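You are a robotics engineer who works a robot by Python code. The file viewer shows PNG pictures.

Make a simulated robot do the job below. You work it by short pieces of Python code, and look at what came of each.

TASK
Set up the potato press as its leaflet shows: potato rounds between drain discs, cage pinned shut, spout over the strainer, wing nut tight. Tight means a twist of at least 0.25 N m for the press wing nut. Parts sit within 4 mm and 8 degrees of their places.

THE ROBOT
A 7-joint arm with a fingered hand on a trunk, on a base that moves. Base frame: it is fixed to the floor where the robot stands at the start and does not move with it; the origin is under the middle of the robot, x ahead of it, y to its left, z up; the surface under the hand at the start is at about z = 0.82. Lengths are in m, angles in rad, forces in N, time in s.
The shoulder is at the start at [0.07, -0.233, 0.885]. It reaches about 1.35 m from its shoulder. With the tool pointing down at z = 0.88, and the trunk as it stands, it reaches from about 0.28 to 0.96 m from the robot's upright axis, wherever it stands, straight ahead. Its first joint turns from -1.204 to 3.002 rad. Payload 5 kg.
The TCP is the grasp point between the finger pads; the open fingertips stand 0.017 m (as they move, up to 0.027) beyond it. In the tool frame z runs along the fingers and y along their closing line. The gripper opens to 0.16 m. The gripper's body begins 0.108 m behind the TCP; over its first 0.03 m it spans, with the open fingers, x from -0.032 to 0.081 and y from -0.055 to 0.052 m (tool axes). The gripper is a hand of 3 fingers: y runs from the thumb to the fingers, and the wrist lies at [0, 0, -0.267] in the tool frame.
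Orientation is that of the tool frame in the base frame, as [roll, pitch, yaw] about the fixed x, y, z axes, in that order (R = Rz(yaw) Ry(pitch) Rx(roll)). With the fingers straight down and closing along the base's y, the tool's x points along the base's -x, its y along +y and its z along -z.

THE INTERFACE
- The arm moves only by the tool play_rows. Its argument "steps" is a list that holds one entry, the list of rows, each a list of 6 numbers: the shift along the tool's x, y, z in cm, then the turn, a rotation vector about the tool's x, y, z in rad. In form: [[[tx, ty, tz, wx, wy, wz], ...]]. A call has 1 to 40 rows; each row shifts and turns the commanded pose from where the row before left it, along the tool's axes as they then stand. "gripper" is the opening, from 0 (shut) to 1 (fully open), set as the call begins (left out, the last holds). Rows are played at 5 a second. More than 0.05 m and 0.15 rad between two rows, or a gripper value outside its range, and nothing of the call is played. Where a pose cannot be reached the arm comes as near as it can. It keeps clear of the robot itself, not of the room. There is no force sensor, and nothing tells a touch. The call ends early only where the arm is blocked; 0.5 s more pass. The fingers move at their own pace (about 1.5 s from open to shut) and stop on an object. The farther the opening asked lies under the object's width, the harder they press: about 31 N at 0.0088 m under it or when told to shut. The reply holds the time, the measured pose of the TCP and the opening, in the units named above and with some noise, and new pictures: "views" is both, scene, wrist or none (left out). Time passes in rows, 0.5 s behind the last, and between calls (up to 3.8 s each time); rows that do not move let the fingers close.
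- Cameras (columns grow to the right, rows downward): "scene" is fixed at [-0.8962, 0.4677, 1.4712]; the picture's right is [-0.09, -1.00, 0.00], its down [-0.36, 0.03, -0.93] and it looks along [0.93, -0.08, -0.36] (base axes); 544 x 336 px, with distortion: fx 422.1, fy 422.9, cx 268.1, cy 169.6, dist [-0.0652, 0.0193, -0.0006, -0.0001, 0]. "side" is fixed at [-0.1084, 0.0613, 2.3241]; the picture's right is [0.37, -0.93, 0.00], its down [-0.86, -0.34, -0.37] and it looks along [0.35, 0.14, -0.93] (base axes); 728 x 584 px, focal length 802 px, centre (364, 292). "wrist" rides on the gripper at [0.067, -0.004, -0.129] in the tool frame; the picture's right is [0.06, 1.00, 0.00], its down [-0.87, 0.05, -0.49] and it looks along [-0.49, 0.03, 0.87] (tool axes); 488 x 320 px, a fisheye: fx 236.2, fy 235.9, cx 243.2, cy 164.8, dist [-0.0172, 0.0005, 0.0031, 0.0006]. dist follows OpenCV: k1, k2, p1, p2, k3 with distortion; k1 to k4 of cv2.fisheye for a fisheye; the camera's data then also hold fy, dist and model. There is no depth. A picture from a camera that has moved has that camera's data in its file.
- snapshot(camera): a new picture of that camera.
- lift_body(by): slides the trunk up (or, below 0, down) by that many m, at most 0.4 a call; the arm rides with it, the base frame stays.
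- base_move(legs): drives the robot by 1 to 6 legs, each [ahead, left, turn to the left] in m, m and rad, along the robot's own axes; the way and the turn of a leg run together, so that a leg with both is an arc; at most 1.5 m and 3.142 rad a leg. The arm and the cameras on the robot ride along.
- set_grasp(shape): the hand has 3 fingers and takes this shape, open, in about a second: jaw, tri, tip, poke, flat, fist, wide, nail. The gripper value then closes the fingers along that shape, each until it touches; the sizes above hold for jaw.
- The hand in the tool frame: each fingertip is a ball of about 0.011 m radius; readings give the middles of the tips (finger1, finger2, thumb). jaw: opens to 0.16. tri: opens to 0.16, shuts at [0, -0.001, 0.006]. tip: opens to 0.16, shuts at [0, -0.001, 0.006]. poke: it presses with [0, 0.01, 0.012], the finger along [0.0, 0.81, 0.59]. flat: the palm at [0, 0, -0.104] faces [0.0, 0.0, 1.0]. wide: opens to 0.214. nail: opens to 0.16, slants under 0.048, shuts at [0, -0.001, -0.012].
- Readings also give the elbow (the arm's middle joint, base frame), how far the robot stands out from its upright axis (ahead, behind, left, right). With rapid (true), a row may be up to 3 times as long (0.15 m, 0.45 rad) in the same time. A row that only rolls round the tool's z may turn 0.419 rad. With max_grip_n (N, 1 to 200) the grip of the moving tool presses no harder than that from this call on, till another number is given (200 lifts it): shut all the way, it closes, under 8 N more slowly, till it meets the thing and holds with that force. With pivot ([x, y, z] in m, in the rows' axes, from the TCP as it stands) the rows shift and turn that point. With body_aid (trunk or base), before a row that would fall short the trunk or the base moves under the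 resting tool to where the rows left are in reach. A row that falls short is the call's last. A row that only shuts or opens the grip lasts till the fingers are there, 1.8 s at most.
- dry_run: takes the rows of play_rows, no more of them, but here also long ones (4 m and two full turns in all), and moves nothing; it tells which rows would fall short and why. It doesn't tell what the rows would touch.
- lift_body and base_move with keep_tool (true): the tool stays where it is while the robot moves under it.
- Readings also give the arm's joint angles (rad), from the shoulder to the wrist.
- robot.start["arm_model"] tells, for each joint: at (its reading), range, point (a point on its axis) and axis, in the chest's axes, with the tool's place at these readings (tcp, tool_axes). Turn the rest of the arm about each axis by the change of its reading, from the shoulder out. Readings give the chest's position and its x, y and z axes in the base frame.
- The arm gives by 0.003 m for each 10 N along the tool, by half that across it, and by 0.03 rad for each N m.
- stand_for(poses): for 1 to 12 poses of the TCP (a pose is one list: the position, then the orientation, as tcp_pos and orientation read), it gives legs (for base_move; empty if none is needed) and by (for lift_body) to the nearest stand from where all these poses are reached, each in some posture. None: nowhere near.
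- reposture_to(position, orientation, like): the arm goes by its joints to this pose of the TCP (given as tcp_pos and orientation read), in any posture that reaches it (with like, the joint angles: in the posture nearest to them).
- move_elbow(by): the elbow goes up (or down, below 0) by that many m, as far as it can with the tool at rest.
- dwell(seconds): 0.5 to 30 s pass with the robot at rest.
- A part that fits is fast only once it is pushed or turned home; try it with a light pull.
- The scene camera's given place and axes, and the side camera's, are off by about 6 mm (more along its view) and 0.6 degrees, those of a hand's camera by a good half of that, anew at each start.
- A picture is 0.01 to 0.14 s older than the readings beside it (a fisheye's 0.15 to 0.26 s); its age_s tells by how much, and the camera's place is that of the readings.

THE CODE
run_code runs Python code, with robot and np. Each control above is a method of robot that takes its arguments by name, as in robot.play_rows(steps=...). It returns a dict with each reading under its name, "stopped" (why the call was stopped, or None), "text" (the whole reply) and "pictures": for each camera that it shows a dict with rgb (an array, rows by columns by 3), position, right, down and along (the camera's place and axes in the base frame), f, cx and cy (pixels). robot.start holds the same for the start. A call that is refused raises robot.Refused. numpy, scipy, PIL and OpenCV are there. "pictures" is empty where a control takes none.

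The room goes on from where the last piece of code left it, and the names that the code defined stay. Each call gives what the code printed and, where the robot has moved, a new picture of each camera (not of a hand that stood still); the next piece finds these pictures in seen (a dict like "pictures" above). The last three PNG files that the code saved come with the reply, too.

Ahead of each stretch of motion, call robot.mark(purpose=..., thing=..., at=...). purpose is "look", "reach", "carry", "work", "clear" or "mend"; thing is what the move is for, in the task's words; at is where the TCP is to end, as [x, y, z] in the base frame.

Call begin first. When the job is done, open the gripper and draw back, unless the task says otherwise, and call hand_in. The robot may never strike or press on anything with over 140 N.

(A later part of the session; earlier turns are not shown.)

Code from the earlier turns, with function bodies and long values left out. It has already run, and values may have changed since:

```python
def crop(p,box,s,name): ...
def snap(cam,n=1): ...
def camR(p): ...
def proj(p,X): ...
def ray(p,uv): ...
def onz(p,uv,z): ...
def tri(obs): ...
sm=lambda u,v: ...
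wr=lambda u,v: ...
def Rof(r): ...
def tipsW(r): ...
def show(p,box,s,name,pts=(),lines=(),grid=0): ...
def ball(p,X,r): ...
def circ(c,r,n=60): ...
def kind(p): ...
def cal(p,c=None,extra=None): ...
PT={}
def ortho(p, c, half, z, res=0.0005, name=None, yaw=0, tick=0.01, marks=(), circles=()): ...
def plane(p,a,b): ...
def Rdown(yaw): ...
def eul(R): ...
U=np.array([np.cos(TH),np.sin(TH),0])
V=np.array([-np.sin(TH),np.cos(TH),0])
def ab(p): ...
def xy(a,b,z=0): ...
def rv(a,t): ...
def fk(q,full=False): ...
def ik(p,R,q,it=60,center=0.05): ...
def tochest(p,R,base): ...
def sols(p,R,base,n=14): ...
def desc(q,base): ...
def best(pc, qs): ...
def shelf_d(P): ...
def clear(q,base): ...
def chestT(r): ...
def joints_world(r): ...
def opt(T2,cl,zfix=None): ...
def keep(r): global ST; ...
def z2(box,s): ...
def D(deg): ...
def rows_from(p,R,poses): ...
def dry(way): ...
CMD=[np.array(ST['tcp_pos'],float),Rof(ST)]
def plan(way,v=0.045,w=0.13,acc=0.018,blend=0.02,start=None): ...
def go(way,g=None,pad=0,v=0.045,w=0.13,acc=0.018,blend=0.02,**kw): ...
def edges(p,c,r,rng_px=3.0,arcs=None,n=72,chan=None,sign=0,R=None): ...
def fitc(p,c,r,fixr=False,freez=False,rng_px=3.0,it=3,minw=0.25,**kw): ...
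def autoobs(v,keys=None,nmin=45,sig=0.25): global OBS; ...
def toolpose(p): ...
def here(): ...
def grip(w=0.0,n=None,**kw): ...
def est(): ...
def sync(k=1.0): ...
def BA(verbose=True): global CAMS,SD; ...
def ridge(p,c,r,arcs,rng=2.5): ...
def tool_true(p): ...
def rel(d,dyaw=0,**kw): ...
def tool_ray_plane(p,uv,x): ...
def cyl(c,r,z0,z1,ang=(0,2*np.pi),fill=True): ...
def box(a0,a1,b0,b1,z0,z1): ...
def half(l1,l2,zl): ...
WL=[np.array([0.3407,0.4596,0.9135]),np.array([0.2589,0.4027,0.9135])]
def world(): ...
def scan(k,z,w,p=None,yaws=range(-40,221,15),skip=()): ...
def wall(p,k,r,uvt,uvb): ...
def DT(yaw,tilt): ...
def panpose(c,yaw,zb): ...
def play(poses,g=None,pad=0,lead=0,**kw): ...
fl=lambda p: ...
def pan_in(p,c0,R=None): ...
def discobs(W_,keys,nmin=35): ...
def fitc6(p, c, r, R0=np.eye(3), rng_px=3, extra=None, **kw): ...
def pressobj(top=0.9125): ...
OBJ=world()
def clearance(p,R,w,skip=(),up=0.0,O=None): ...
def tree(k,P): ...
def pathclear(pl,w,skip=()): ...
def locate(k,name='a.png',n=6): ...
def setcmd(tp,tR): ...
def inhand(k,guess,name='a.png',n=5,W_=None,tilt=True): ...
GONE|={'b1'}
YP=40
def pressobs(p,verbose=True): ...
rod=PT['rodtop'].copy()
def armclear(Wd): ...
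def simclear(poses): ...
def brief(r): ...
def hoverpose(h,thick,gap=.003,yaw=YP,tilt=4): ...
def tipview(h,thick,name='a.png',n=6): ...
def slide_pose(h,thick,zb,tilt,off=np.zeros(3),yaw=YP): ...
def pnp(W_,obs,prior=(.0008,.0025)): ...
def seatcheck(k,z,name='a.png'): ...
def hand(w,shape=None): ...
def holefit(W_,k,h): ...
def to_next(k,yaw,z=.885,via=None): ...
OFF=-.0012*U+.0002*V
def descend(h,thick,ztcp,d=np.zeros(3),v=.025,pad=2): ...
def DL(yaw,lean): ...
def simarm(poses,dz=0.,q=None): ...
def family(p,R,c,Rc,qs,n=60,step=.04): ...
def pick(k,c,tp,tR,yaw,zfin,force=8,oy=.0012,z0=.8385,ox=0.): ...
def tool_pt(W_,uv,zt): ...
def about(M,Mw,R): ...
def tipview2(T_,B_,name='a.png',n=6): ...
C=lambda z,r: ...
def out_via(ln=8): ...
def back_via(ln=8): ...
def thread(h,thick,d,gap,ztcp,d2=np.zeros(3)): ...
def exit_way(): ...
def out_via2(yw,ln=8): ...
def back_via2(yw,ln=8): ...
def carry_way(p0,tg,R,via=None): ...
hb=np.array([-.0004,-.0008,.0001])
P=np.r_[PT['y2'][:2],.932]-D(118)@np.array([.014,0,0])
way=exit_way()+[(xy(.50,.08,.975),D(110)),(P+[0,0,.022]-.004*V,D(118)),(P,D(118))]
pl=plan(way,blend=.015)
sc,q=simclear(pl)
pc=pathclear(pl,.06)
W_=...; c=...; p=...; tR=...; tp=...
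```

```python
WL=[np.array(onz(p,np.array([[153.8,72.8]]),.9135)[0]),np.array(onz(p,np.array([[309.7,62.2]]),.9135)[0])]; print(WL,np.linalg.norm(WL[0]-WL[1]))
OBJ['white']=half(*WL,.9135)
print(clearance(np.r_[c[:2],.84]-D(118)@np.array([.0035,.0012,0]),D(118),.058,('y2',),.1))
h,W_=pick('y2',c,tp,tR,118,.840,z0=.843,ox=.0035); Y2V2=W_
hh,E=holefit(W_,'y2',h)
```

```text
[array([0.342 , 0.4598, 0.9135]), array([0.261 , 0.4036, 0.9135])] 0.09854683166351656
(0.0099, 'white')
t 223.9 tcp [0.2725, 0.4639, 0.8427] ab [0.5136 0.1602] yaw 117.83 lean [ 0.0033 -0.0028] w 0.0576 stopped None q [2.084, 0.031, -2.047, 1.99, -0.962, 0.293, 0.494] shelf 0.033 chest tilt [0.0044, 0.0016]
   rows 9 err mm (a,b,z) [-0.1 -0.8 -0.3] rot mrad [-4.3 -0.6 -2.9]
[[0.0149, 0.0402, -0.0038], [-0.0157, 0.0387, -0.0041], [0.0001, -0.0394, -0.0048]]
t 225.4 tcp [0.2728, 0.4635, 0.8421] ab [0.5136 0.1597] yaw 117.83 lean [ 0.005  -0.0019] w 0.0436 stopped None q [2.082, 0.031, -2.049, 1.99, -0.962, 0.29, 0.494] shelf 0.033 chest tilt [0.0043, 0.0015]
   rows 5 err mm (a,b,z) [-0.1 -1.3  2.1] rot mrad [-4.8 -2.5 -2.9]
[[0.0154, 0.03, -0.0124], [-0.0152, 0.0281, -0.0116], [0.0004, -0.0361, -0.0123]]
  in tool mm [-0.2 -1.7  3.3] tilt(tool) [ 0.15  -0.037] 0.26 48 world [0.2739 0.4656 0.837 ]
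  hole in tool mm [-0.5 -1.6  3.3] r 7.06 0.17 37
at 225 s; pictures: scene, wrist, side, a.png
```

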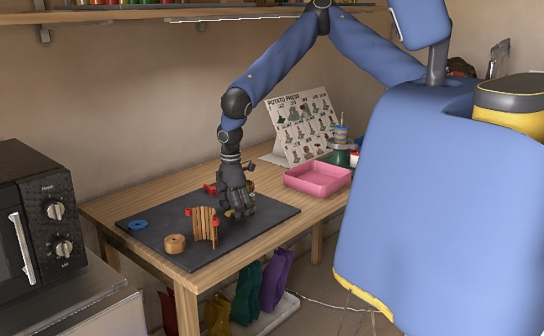

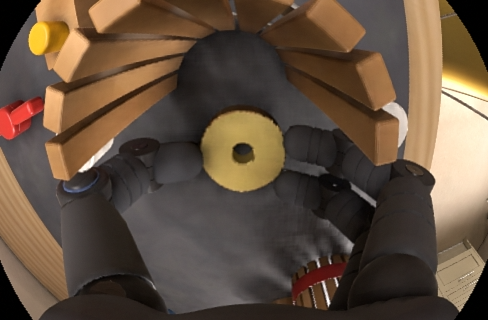

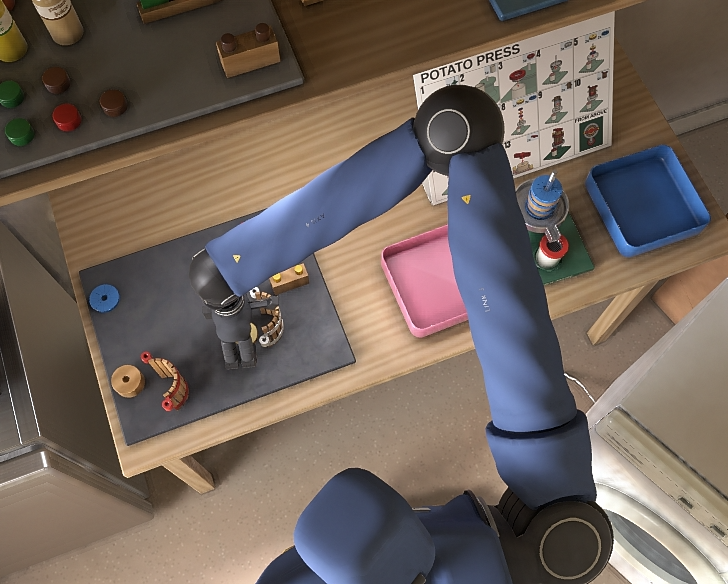

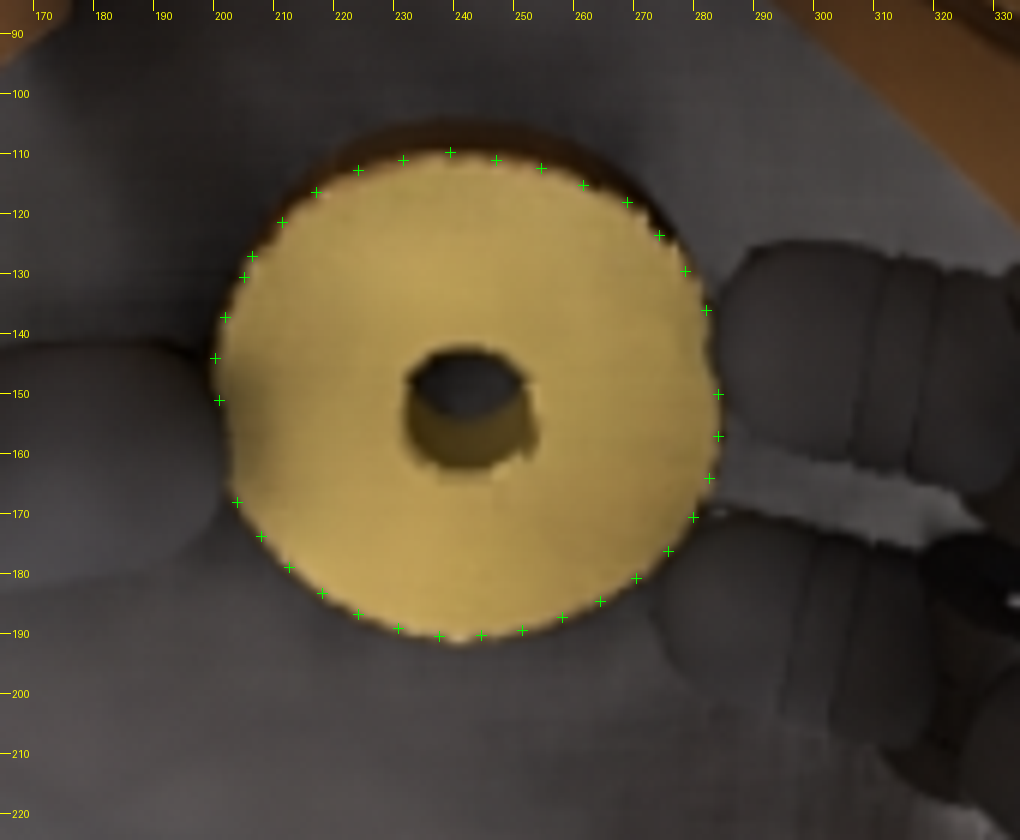

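```python
robot.mark(purpose='carry',thing='fourth potato round',at=fl(np.r_[rod[:2],1.0]))
r=go([(CMD[0]+[0,0,.04]+.008*V,CMD[1])],v=.012,acc=.006,pad=1)
h2,W2=inhand('y2',[.002,-.0015,-.0015],'b.png'); hh,E=holefit(W2,'y2',np.array([.002,-.0015,-.0015])); Y2V3=W2
```

```text
t 226.7 tcp [0.2675, 0.4685, 0.88] ab [0.513  0.1669] yaw 117.83 lean [ 0.0041 -0.0001] w 0.0434 stopped None q [2.129, 0.035, -2.012, 1.983, -0.977, 0.351, 0.499] shelf 0.043 chest tilt [0.0042, 0.0015]
   rows 6 err mm (a,b,z) [-0.7 -2.   0. ] rot mrad [-2.8 -3.  -2.9]
  in tool mm [ 0.3 -1.3  2.7] tilt(tool) [ 0.141 -0.026] 0.24 50 world [0.2684 0.4702 0.8774]
  hole in tool mm [ 1.9 -1.5 -1.5] r 6.62 0.23 38
at 227 s; pictures: scene, wrist, side, b.png
```

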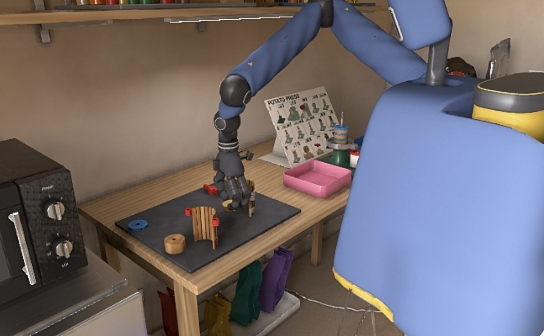

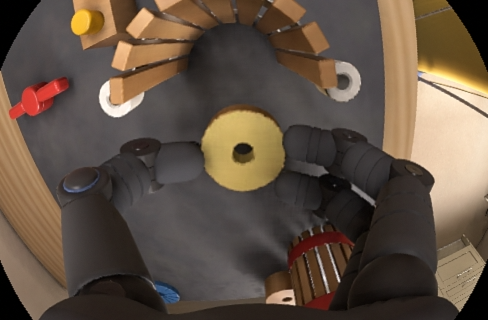

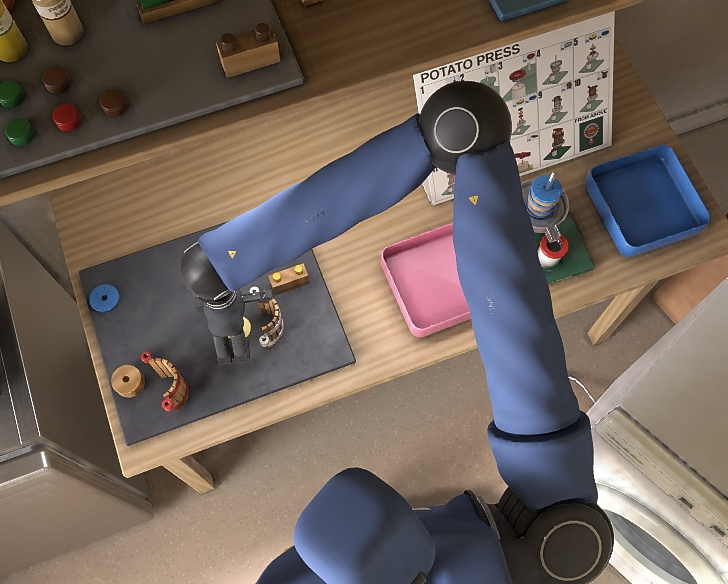

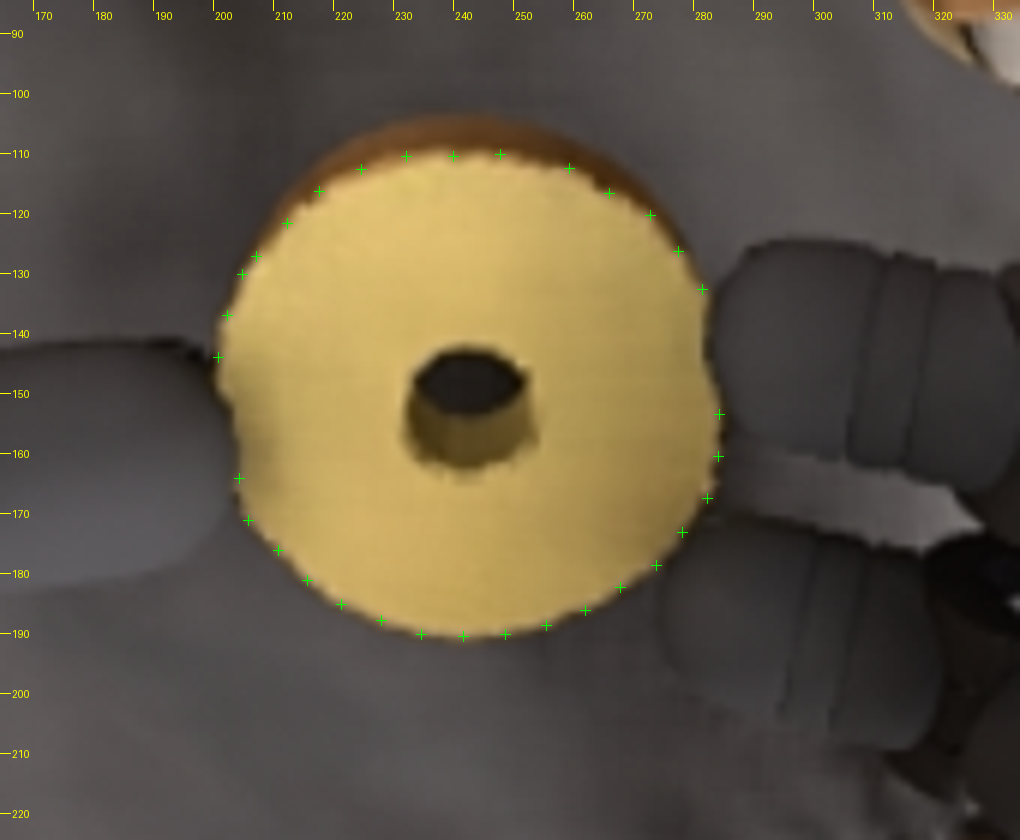

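```python
GONE.add('y2'); hy=np.array([.0013,-.0014,-.0003]); TH=.0135
tg,Rh=hoverpose(hy,TH,.003); tg=tg+OFF+.0008*U+.0005*V
way=carry_way(CMD[0],tg,Rh,[(np.r_[(CMD[0]+.004*V)[:2],.965],D(118)),(xy(.50,.07,1.0),D(108))])
pl=plan(way,blend=.015); sc,q=simclear(pl); pc=pathclear(pl,.046); print(len(pl),sc,pc); print([ (ab(a).round(3).tolist(),round(a[2],3)) for a,b in pl[:6]])
if sc.min()>=.010 and min(c[0] for c in pc)>.012:
    r=play(pl,pad=3)
    W_,p,tp,tR=tipview(hy,TH)
```

```text
19 [0.046 0.052 0.057 0.062 0.065 0.067 0.066 0.066 0.066 0.066 0.066 0.066 0.065 0.064 0.06  0.051 0.041 0.023 0.012] [(0.0193, 'white'), (0.0212, 'white'), (0.0337, 'white'), (0.0452, 'white'), (0.057, 'white'), (0.0687, 'white'), (0.0824, 'white'), (0.1056, 'white'), (0.133, 'white'), (0.1598, 'pink'), (0.1646, 'pink'), (0.1702, 'rod'), (0.1327, 'rod'), (0.1016, 'rod'), (0.0726, 'rod'), (0.0442, 'rod'), (0.0281, 'rod'), (0.0232, 'rod'), (0.0252, 'rod')]
[([0.514, 0.17], np.float64(0.897)), ([0.514, 0.171], np.float64(0.931)), ([0.512, 0.158], np.float64(0.969)), ([0.506, 0.118], np.float64(0.984)), ([0.501, 0.078], np.float64(0.997)), ([0.499, 0.036], np.float64(1.005))]
t 231.9 tcp [0.7109, 0.0115, 1.0683] ab [ 0.534  -0.4695] yaw 40.14 lean [0.0559 0.0438] w 0.0432 stopped None q [2.557, 1.002, -2.34, 1.927, -1.463, 0.431, 0.691] shelf 0.016 chest tilt [0.0057, -0.0023]
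   rows 22 err mm (a,b,z) [-2.3  0.2  2.5] rot mrad [-2.6 -1.1  2.3]
pnp [-0.4  0.8  0.2 -2.1 -1.2  0.6] [[-0.3, 0.1], [0.3, -0.0]]
tcp [0.7124 0.0125 1.0682] hole-rod mm (a,b,z of underside) [-0.9  0.6  6.3]
ideal tip px [242.7745 139.2519] map tip px [241.914  140.3652]
at 232 s; pictures: scene, wrist, side, a.png
```

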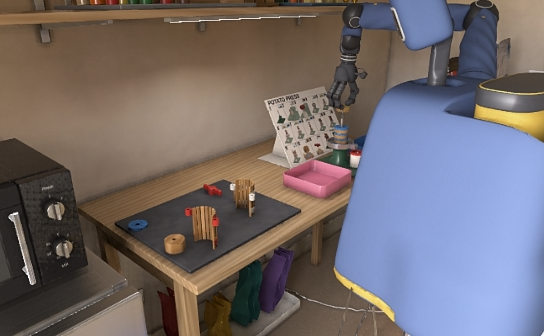

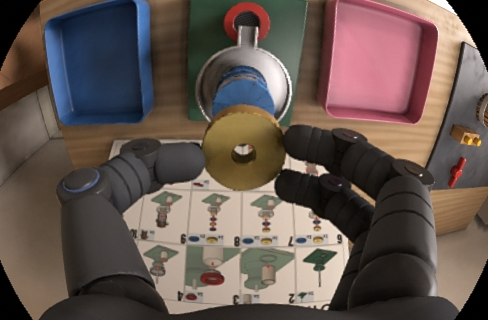

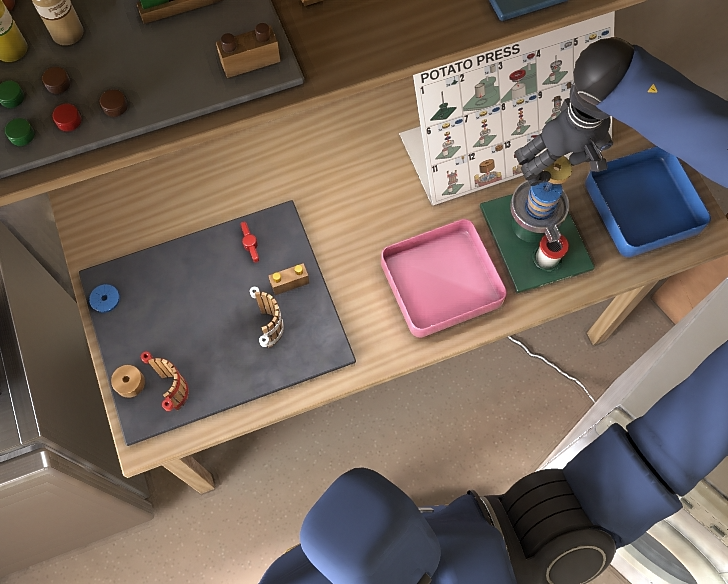

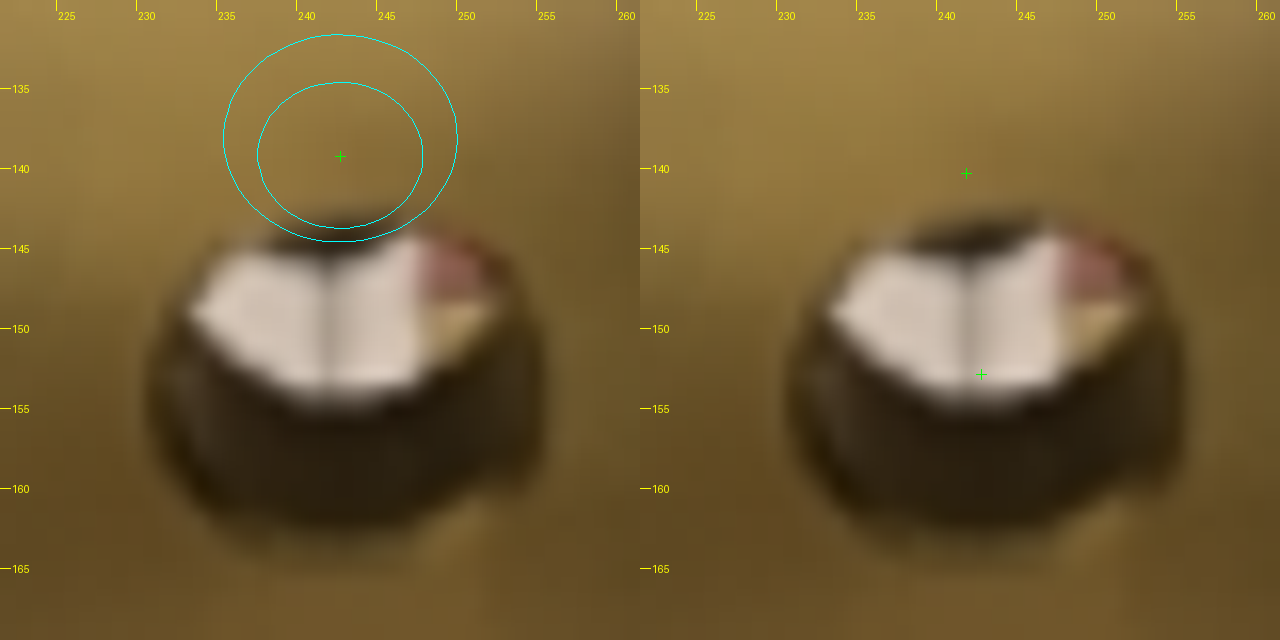

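```python
r=thread(hy,TH,.0006*U-.0009*V,.006,.998,-.0003*V)
W_=snap('wrist',4); show(W_,(150,40,340,240),4,'a.png',grid=10); print(ST['fingertips'])
```

```text
t 234.4 tcp [0.713, 0.0127, 1.0007] ab [ 0.5363 -0.47  ] yaw 40.26 lean [0.0047 0.0006] w 0.0431 stopped None q [2.457, 0.991, -2.367, 1.923, -1.412, 0.401, 0.703] shelf 0.022 chest tilt [0.0059, -0.0021]
   rows 12 err mm (a,b,z) [-1.   0.9  2.7] rot mrad [-2.7 -3.9  4.5]
[[0.0149, 0.0302, -0.012], [-0.0148, 0.029, -0.0122], [0.0006, -0.0368, -0.0131]]
at 234 s; pictures: scene, wrist, side, a.png
```

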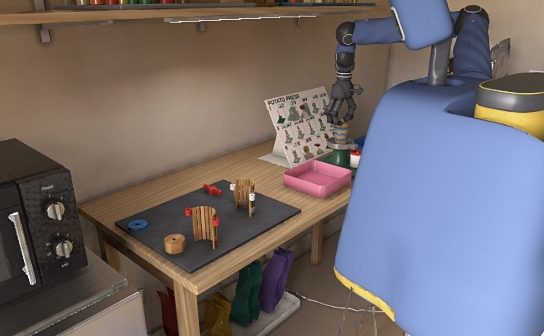

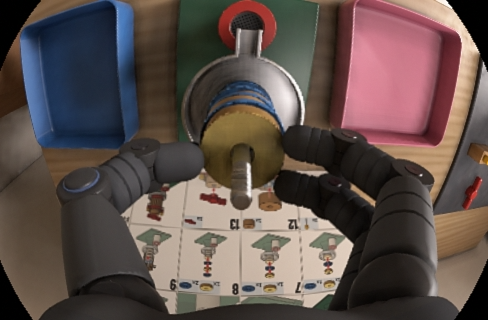

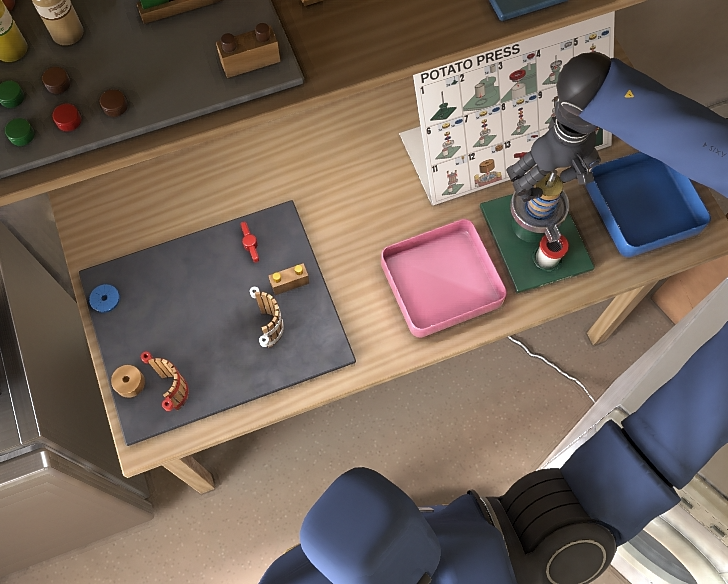

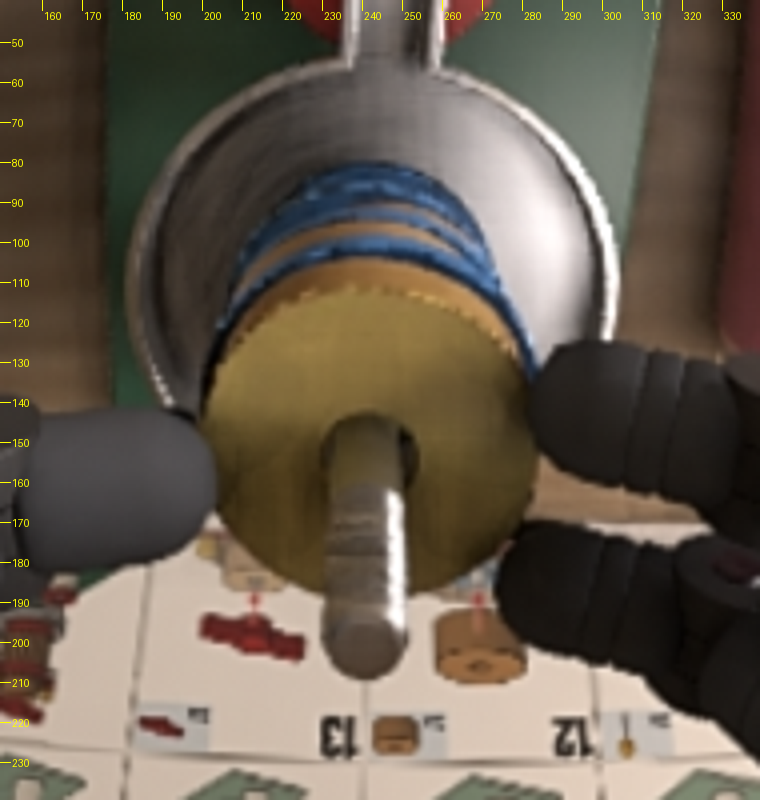

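```python
robot.mark(purpose='clear',thing='fourth potato round',at=fl(CMD[0]))
r=play([],g=.060,pad=3)
W_=seatcheck('y2',.998,'b.png')
OBJ.update(pressobj(.999)); sync(.7)
P=np.r_[PT['b3'][:2],.875]
way=exit_way()+[(xy(.555,.08,.968),D(95)),(xy(.63,.28,.915),D(125)),(P+[0,0,.01]-.02*V-.008*U,D(130)),(P,D(130))]; pl=plan(way); sc,q=simclear(pl); pc=pathclear(pl,.06); print(len(pl),sc,q); print(pc)
if sc.min()>=.011 and min(c[0] for c in pc[2:])>.016:
    robot.mark(purpose='reach',thing='fifth drain disc',at=fl(PT['b3']))
    r=play(pl,pad=2)
    W_,p,tp,tR,c=locate('b3')
```

```text
t 236.2 tcp [0.7131, 0.0123, 1.0003] ab [ 0.5361 -0.4704] yaw 40.26 lean [0.0047 0.0006] w 0.0602 stopped None q [2.457, 0.991, -2.367, 1.923, -1.412, 0.4, 0.703] shelf 0.023 chest tilt [0.0059, -0.0022]
   rows 3 err mm (a,b,z) [-1.2  0.5  2.3] rot mrad [-2.7 -3.9  4.5]
seated at [0.713  0.0115 1.0016] expected z 0.998 0.24 20
24 [0.029 0.052 0.073 0.08  0.085 0.084 0.079 0.073 0.068 0.063 0.059 0.055 0.049 0.042 0.035 0.028 0.022 0.018 0.017 0.019 0.024 0.033 0.044 0.044] [ 2.0454 -0.4014 -2.1567  1.1571 -0.978   0.6961  0.0382]
[(0.0011, 'stack'), (0.0071, 'stack'), (0.025, 'stack'), (0.0352, 'stack'), (0.052, 'stack'), (0.0755, 'stack'), (0.1004, 'stack'), (0.1262, 'pink'), (0.1219, 'pink'), (0.117, 'pink'), (0.1146, 'pink'), (0.0865, 'white'), (0.0551, 'white'), (0.0344, 'white'), (0.0287, 'white'), (0.0263, 'white'), (0.0282, 'white'), (0.0513, 'white'), (0.0677, 'red'), (0.0541, 'red'), (0.0539, 'red'), (0.0508, 'b3'), (0.0364, 'b3'), (0.0307, 'b3')]
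t 242.4 tcp [0.2422, 0.7517, 0.8729] ab [0.6847 0.3936] yaw 129.98 lean [-0.0025 -0.0073] w 0.0602 stopped None q [1.984, -0.403, -2.053, 1.14, -1.124, 0.611, -0.054] shelf 0.057 chest tilt [0.0036, 0.0032]
   rows 26 err mm (a,b,z) [-0.2 -0.5 -2.1] rot mrad [-3.7  6.7 -0.3]
b3 shift from map mm [ 1.7 -0.3] 0.21 52
pnp [ 0.7  1.   0.1 -1.4  1.1  0.2] [[0.1, 0.1]]
  fit [0.2421 0.7522 0.8371] r 29.1 0.27 57 freez [0.2424 0.7519 0.8383] tcp [0.2412 0.752  0.8737] read [0.2422, 0.7517, 0.8729] in tool [ 0.0003 -0.0011  0.0365]
at 242 s; pictures: scene, wrist, side, b.png, a.png
```

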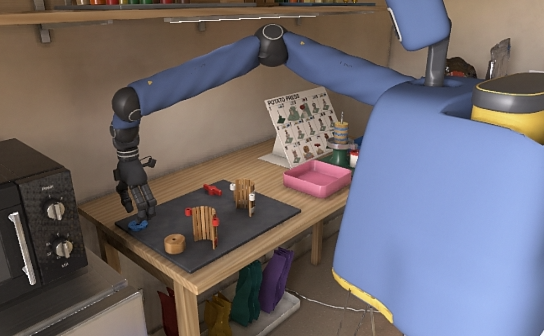

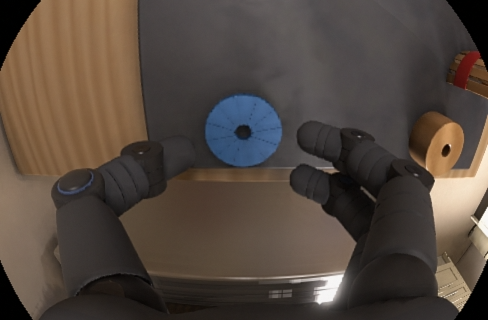

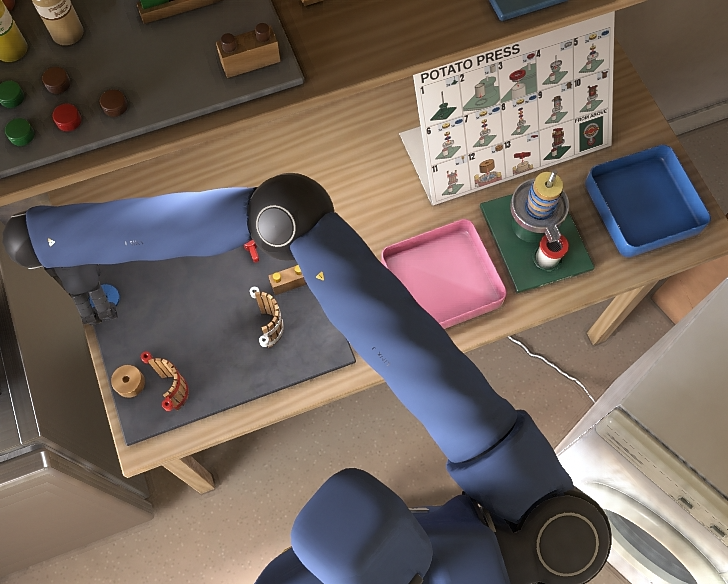

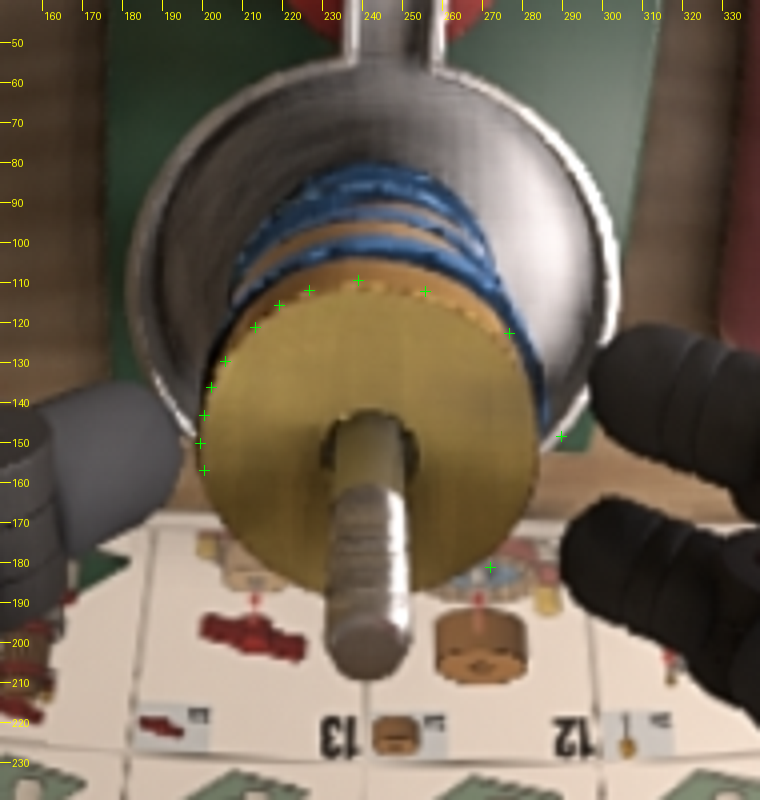

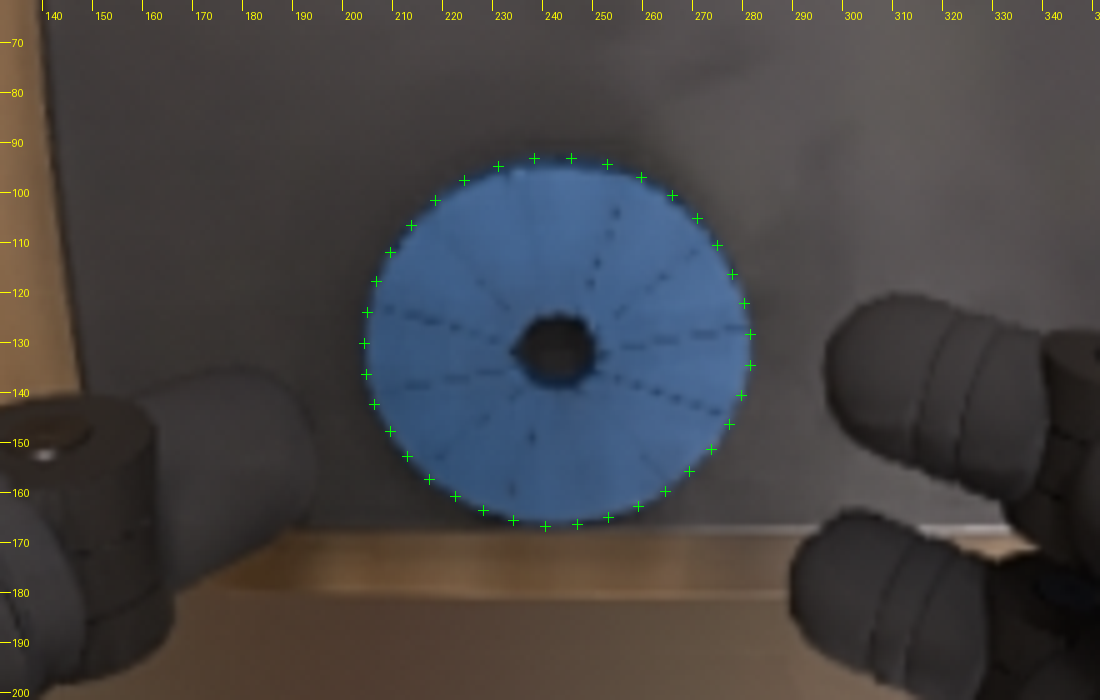

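```python
B3V=W_
h,W_=pick('b3',c,tp,tR,130,.836,z0=.840)
if ST['width']>.04 and h[2]<.0028:
    robot.mark(purpose='carry',thing='fifth drain disc',at=fl(np.r_[rod[:2],1.008]))
    r=rel([0,0,.032],v=.008,acc=.004,pad=1)
    h2,W2=inhand('b3',h,'b.png'); hh,E=holefit(W2,'b3',h)
```

```text
t 243.7 tcp [0.2431, 0.7538, 0.8417] ab [0.6868 0.3945] yaw 129.98 lean [-0.0011  0.0004] w 0.0601 stopped None q [1.943, -0.407, -2.068, 1.136, -1.103, 0.569, -0.045] shelf 0.071 chest tilt [0.0032, 0.0028]
   rows 6 err mm (a,b,z) [0.6 0.5 1.7] rot mrad [ 1.   0.6 -0.3]
[[0.0154, 0.0403, -0.003], [-0.0147, 0.0418, -0.0031], [-0.0003, -0.0424, -0.005]]
t 245.2 tcp [0.2425, 0.7534, 0.8373] ab [0.6861 0.3946] yaw 129.98 lean [-0.0011  0.0004] w 0.0459 stopped None q [1.936, -0.405, -2.07, 1.14, -1.1, 0.562, -0.044] shelf 0.071 chest tilt [0.0034, 0.0031]
   rows 5 err mm (a,b,z) [-0.1  0.6  1.3] rot mrad [ 1.   0.6 -0.3]
[[0.0145, 0.0321, -0.0108], [-0.0155, 0.0329, -0.0111], [-0.0005, -0.037, -0.0108]]
  in tool mm [-0.6 -0.6  0.9] tilt(tool) [ 0.1   -0.008] 0.29 52 world [0.243  0.7538 0.8361]
t 246.7 tcp [0.2436, 0.755, 0.867] ab [0.688  0.3951] yaw 129.98 lean [-0.0026 -0.0009] w 0.0459 stopped None q [1.972, -0.401, -2.051, 1.133, -1.124, 0.595, -0.059] shelf 0.061 chest tilt [0.0034, 0.0033]
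   rows 6 err mm (a,b,z) [ 1.8  1.1 -1. ] rot mrad [ 1.1  2.6 -0.3]
  in tool mm [-0.6 -1.2  0.9] tilt(tool) [ 0.074 -0.023] 0.22 55 world [0.2441 0.7567 0.8674]
  hole in tool mm [-0.2 -1.5  0.9] r 4.42 0.3 30
at 247 s; pictures: scene, wrist, side, a.png, b.png
```

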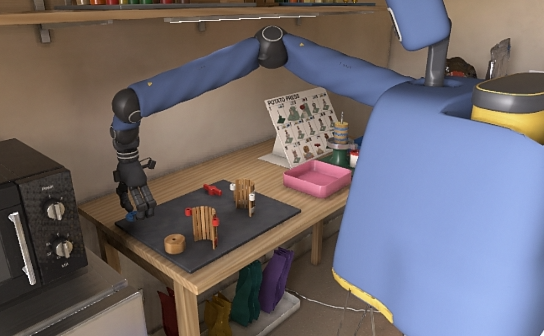

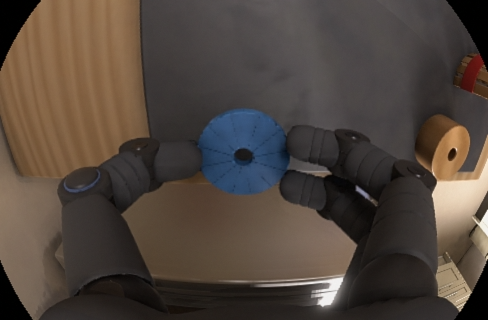

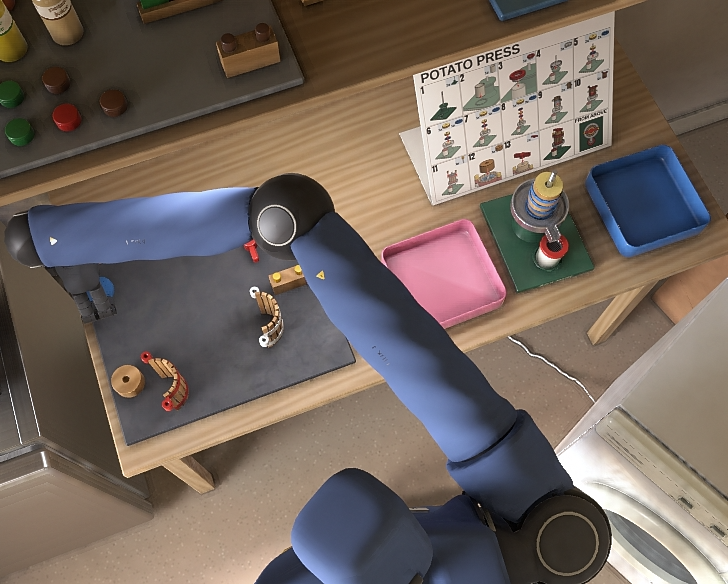

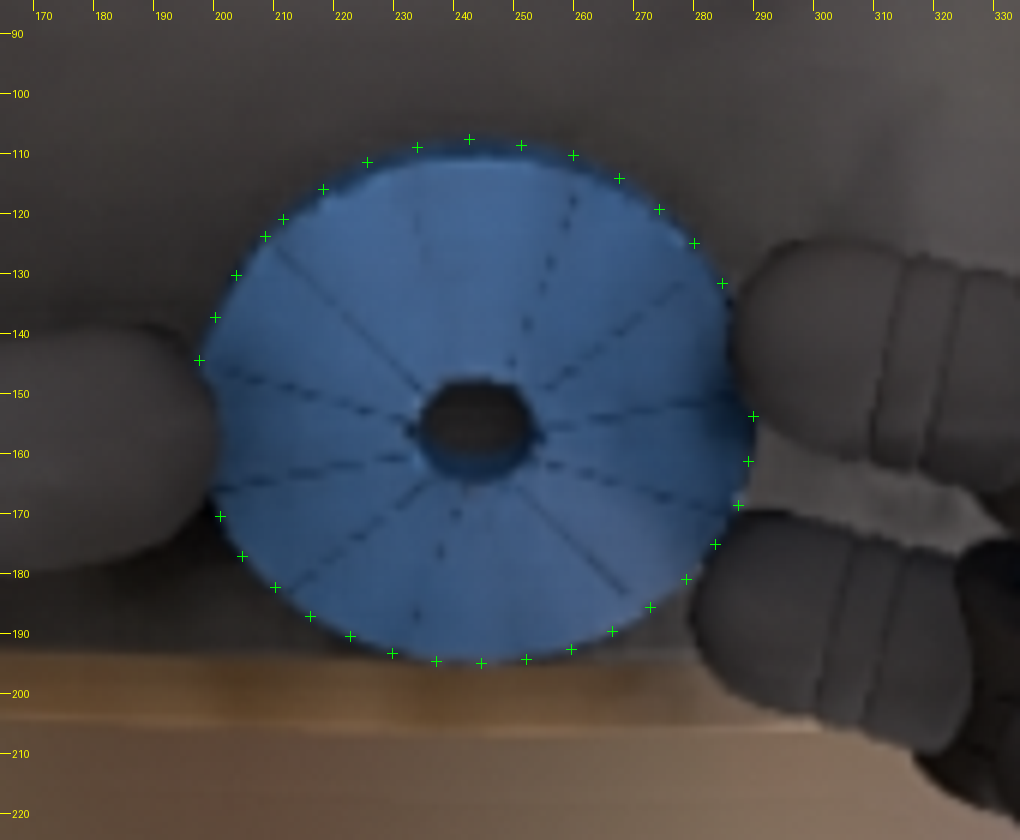

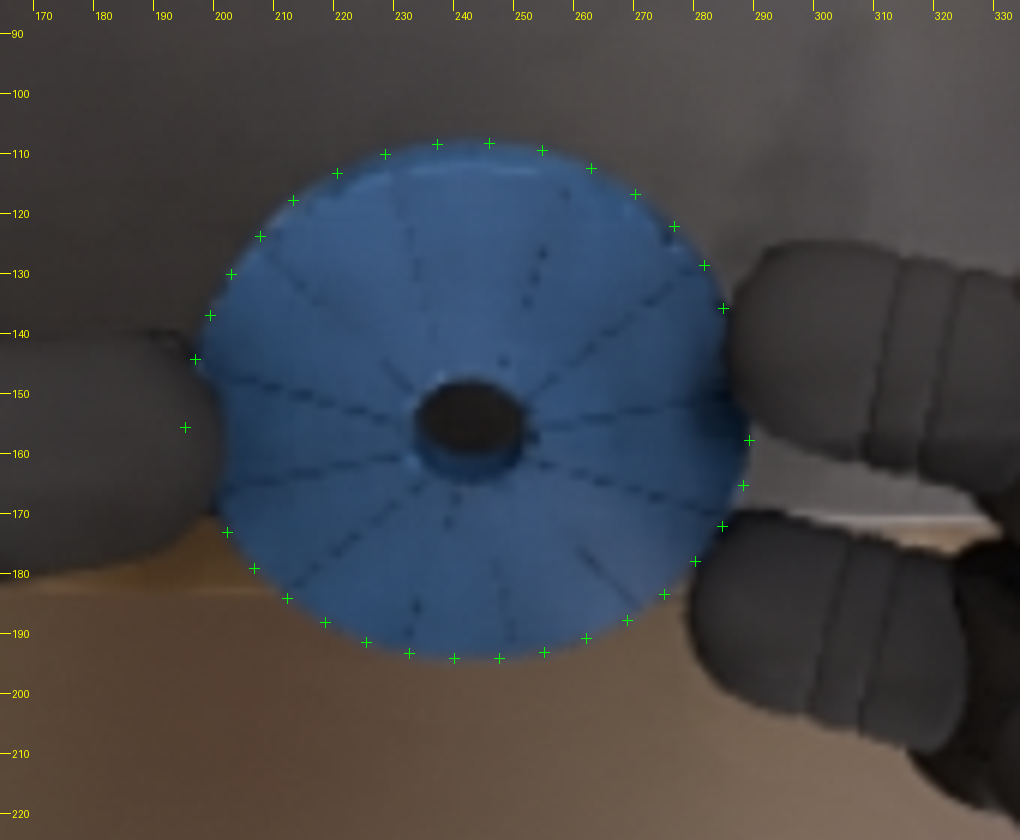

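```python
GONE.add('b3'); hb=np.array([-.0008,-.001,-.0002])
tg,Rh=hoverpose(hb,.0068,.003); tg=tg+OFF+.0008*U
way=carry_way(CMD[0],tg,Rh,[(xy(.62,.29,.92),D(122)),(xy(.545,.11,.975),D(95))])
pl=plan(way,blend=.015); sc,q=simclear(pl); pc=pathclear(pl,.046); print(len(pl),sc,pc)
if sc.min()>=.010 and min(c[0] for c in pc)>.012:
    r=play(pl,pad=3)
    W_,p,tp,tR=tipview(hb,.0068)
```

```text
23 [0.052 0.038 0.027 0.02  0.018 0.02  0.024 0.031 0.038 0.042 0.043 0.043 0.044 0.046 0.049 0.052 0.055 0.059 0.059 0.052 0.043 0.025 0.014] [(0.0867, 'block'), (0.0686, 'red'), (0.054, 'red'), (0.0454, 'red'), (0.0473, 'red'), (0.0645, 'red'), (0.0582, 'white'), (0.0459, 'white'), (0.0485, 'white'), (0.0506, 'white'), (0.0593, 'white'), (0.08, 'white'), (0.1082, 'white'), (0.1428, 'white'), (0.1517, 'pink'), (0.1588, 'pink'), (0.1319, 'rod'), (0.1001, 'rod'), (0.0721, 'rod'), (0.0415, 'rod'), (0.0244, 'rod'), (0.0182, 'rod'), (0.0208, 'rod')]
t 252.6 tcp [0.7119, 0.0118, 1.06] ab [ 0.5349 -0.4699] yaw 40.14 lean [0.0546 0.0468] w 0.0454 stopped None q [2.59, 0.986, -2.403, 1.937, -1.415, 0.44, 0.703] shelf 0.017 chest tilt [0.0057, -0.0023]
   rows 26 err mm (a,b,z) [0.3 0.6 0.9] rot mrad [ 0.5 -2.2  2.5]
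pnp [-0.9 -0.1 -0.   0.2 -2.4  0.1] [[-0.3, -0.0], [0.2, 0.0]]
tcp [0.7125 0.0105 1.0613] hole-rod mm (a,b,z of underside) [-0.5 -0.6  6.2]
ideal tip px [243.1909 146.3118] map tip px [244.0598 146.9484]
at 253 s; pictures: scene, wrist, side, a.png
```

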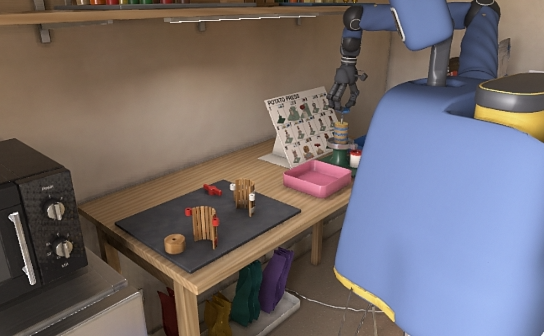

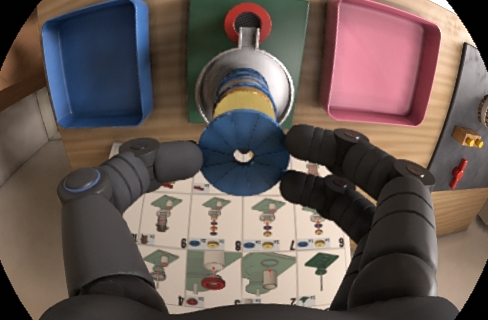

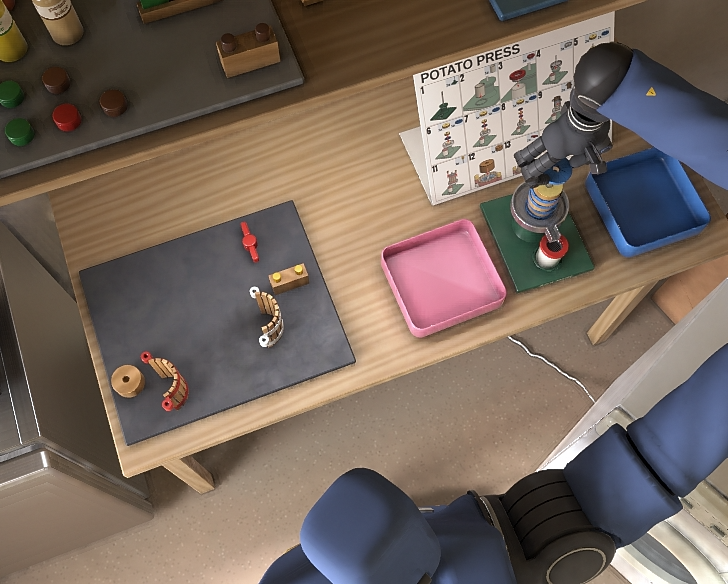

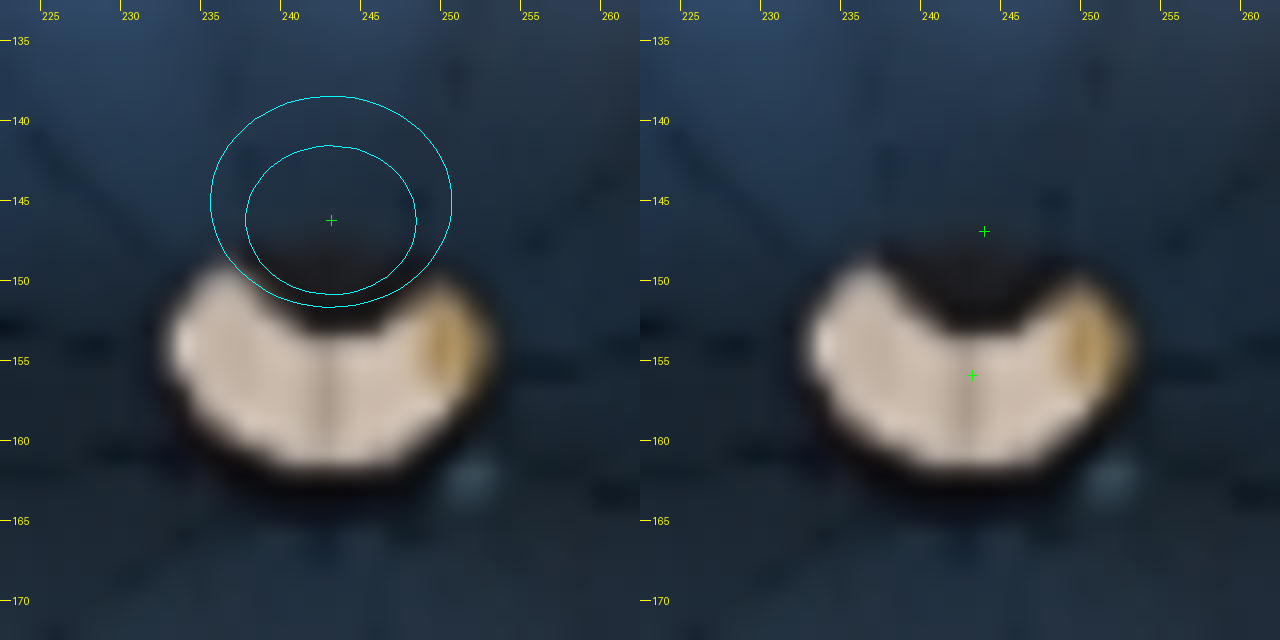

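```python
def thread(h,thick,d,gap,ztcp,d2=np.zeros(3),tilt=0,v=.02):
    R=CMD[1]; w0=(CMD[0]+d+[0,0,-min(.003,gap/2)],R); m=h+[0,0,thick/2]
    pl=[w0]; z=w0[0][2]; zt=CMD[0][2]-gap-thick-.006
    n=int(np.ceil((z-zt)/.006)); pl+=[(np.r_[w0[0][:2],z+(zt-z)*(i+1)/n],R) for i in range(n)]
    b=w0[0]+R@m; R0=DT(YP,tilt); q=b+d2-R0@m
    pl+=plan([(np.r_[q[:2],ztcp],R0)],v=v,acc=.007,blend=0,start=pl[-1])
    sc,_=simclear(pl); print(sc); assert sc.min()>=.010,sc
    return play(pl,pad=2)
r=thread(hb,.0068,.0006*U+.0004*V,.006,1.008,-.0003*V,tilt=1.5)
W_=snap('wrist',4); show(W_,(150,40,340,240),4,'a.png',grid=10); print(ST['fingertips'])
```

```text
[0.016 0.017 0.019 0.02  0.02  0.02  0.022 0.024]
t 254.7 tcp [0.7131, 0.0137, 1.0069] ab [ 0.5371 -0.4693] yaw 40.08 lean [0.0279 0.0227] w 0.0453 stopped None q [2.517, 0.988, -2.423, 1.944, -1.37, 0.401, 0.721] shelf 0.026 chest tilt [0.0057, -0.0024]
   rows 10 err mm (a,b,z) [ 1.7  1.1 -1.1] rot mrad [-1.  -9.8  1.4]
[[0.0151, 0.0323, -0.0108], [-0.015, 0.0325, -0.0111], [-0.0005, -0.037, -0.0108]]
at 255 s; pictures: scene, wrist, side, a.png
```

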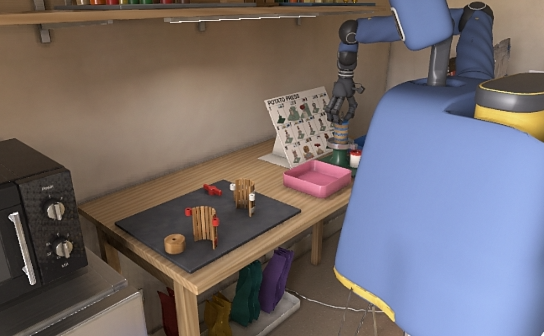

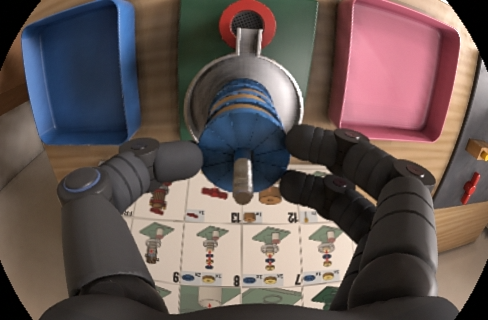

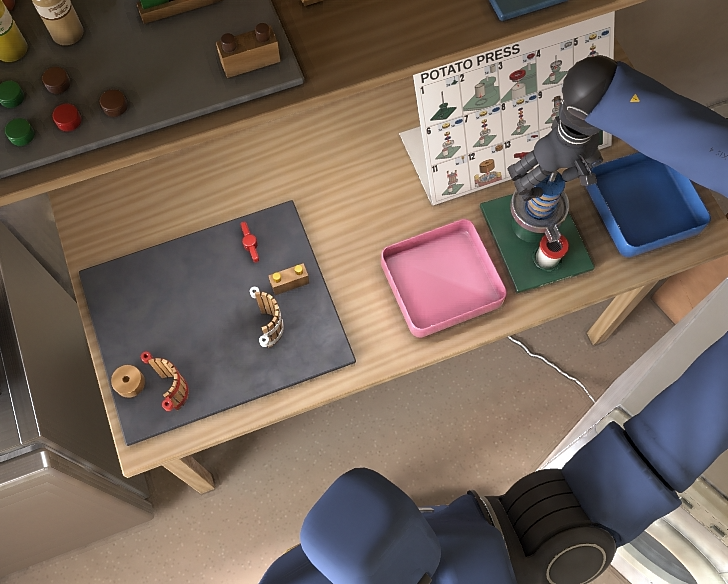

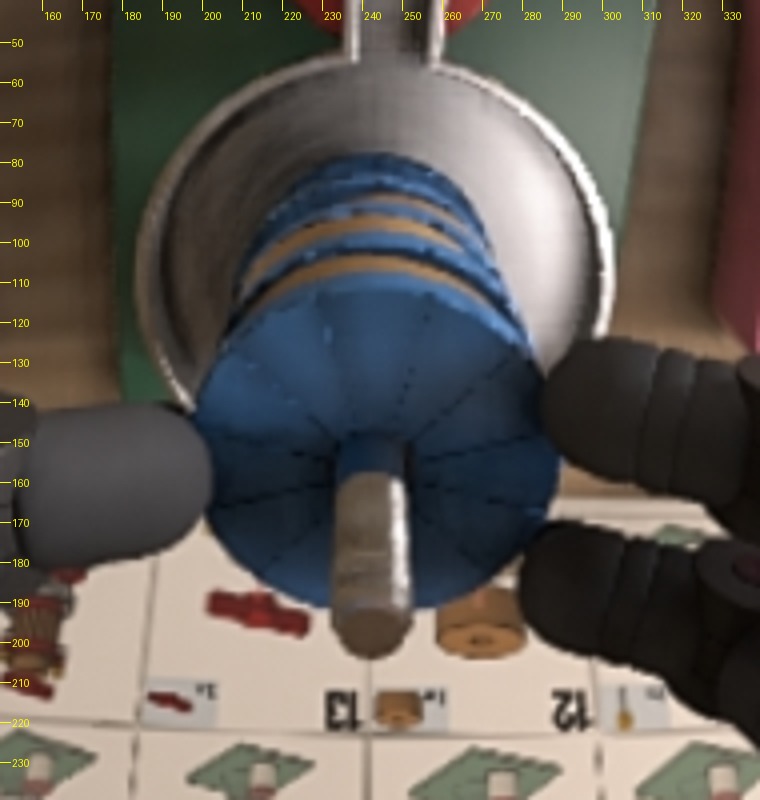

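```python
robot.mark(purpose='clear',thing='fifth drain disc',at=fl(CMD[0]))
r=play([],g=.060,pad=3)
W_=seatcheck('b3',1.006,'b.png')
OBJ.update(pressobj(1.007)); sync(.7)
W_=snap('wrist',10); im=show(W_,(100,155,390,320),5,None).rotate(180); im.save('a.png')
import glob,os; print(sorted(glob.glob('*.png'))); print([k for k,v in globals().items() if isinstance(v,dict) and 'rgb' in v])
```

```text
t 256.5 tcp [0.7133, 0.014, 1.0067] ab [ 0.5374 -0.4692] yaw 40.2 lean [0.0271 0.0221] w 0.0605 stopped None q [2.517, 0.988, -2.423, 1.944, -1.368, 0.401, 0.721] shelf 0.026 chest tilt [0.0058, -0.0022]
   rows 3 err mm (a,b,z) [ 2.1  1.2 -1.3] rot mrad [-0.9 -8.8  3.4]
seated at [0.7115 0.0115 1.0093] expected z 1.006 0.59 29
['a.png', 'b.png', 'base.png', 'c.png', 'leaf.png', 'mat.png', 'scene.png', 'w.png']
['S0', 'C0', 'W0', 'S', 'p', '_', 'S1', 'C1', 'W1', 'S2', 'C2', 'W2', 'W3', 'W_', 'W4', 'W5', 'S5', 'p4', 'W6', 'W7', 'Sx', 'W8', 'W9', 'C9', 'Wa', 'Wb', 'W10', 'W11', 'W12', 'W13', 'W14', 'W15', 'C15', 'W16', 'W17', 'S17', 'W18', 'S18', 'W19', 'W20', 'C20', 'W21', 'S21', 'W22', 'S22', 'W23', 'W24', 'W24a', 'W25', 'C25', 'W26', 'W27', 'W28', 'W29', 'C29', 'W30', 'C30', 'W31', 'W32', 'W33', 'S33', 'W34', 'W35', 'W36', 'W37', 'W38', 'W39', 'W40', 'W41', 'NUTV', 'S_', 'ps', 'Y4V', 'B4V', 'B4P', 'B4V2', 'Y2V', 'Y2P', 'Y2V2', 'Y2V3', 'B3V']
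at 257 s; pictures: scene, wrist, side, b.png, a.png
```

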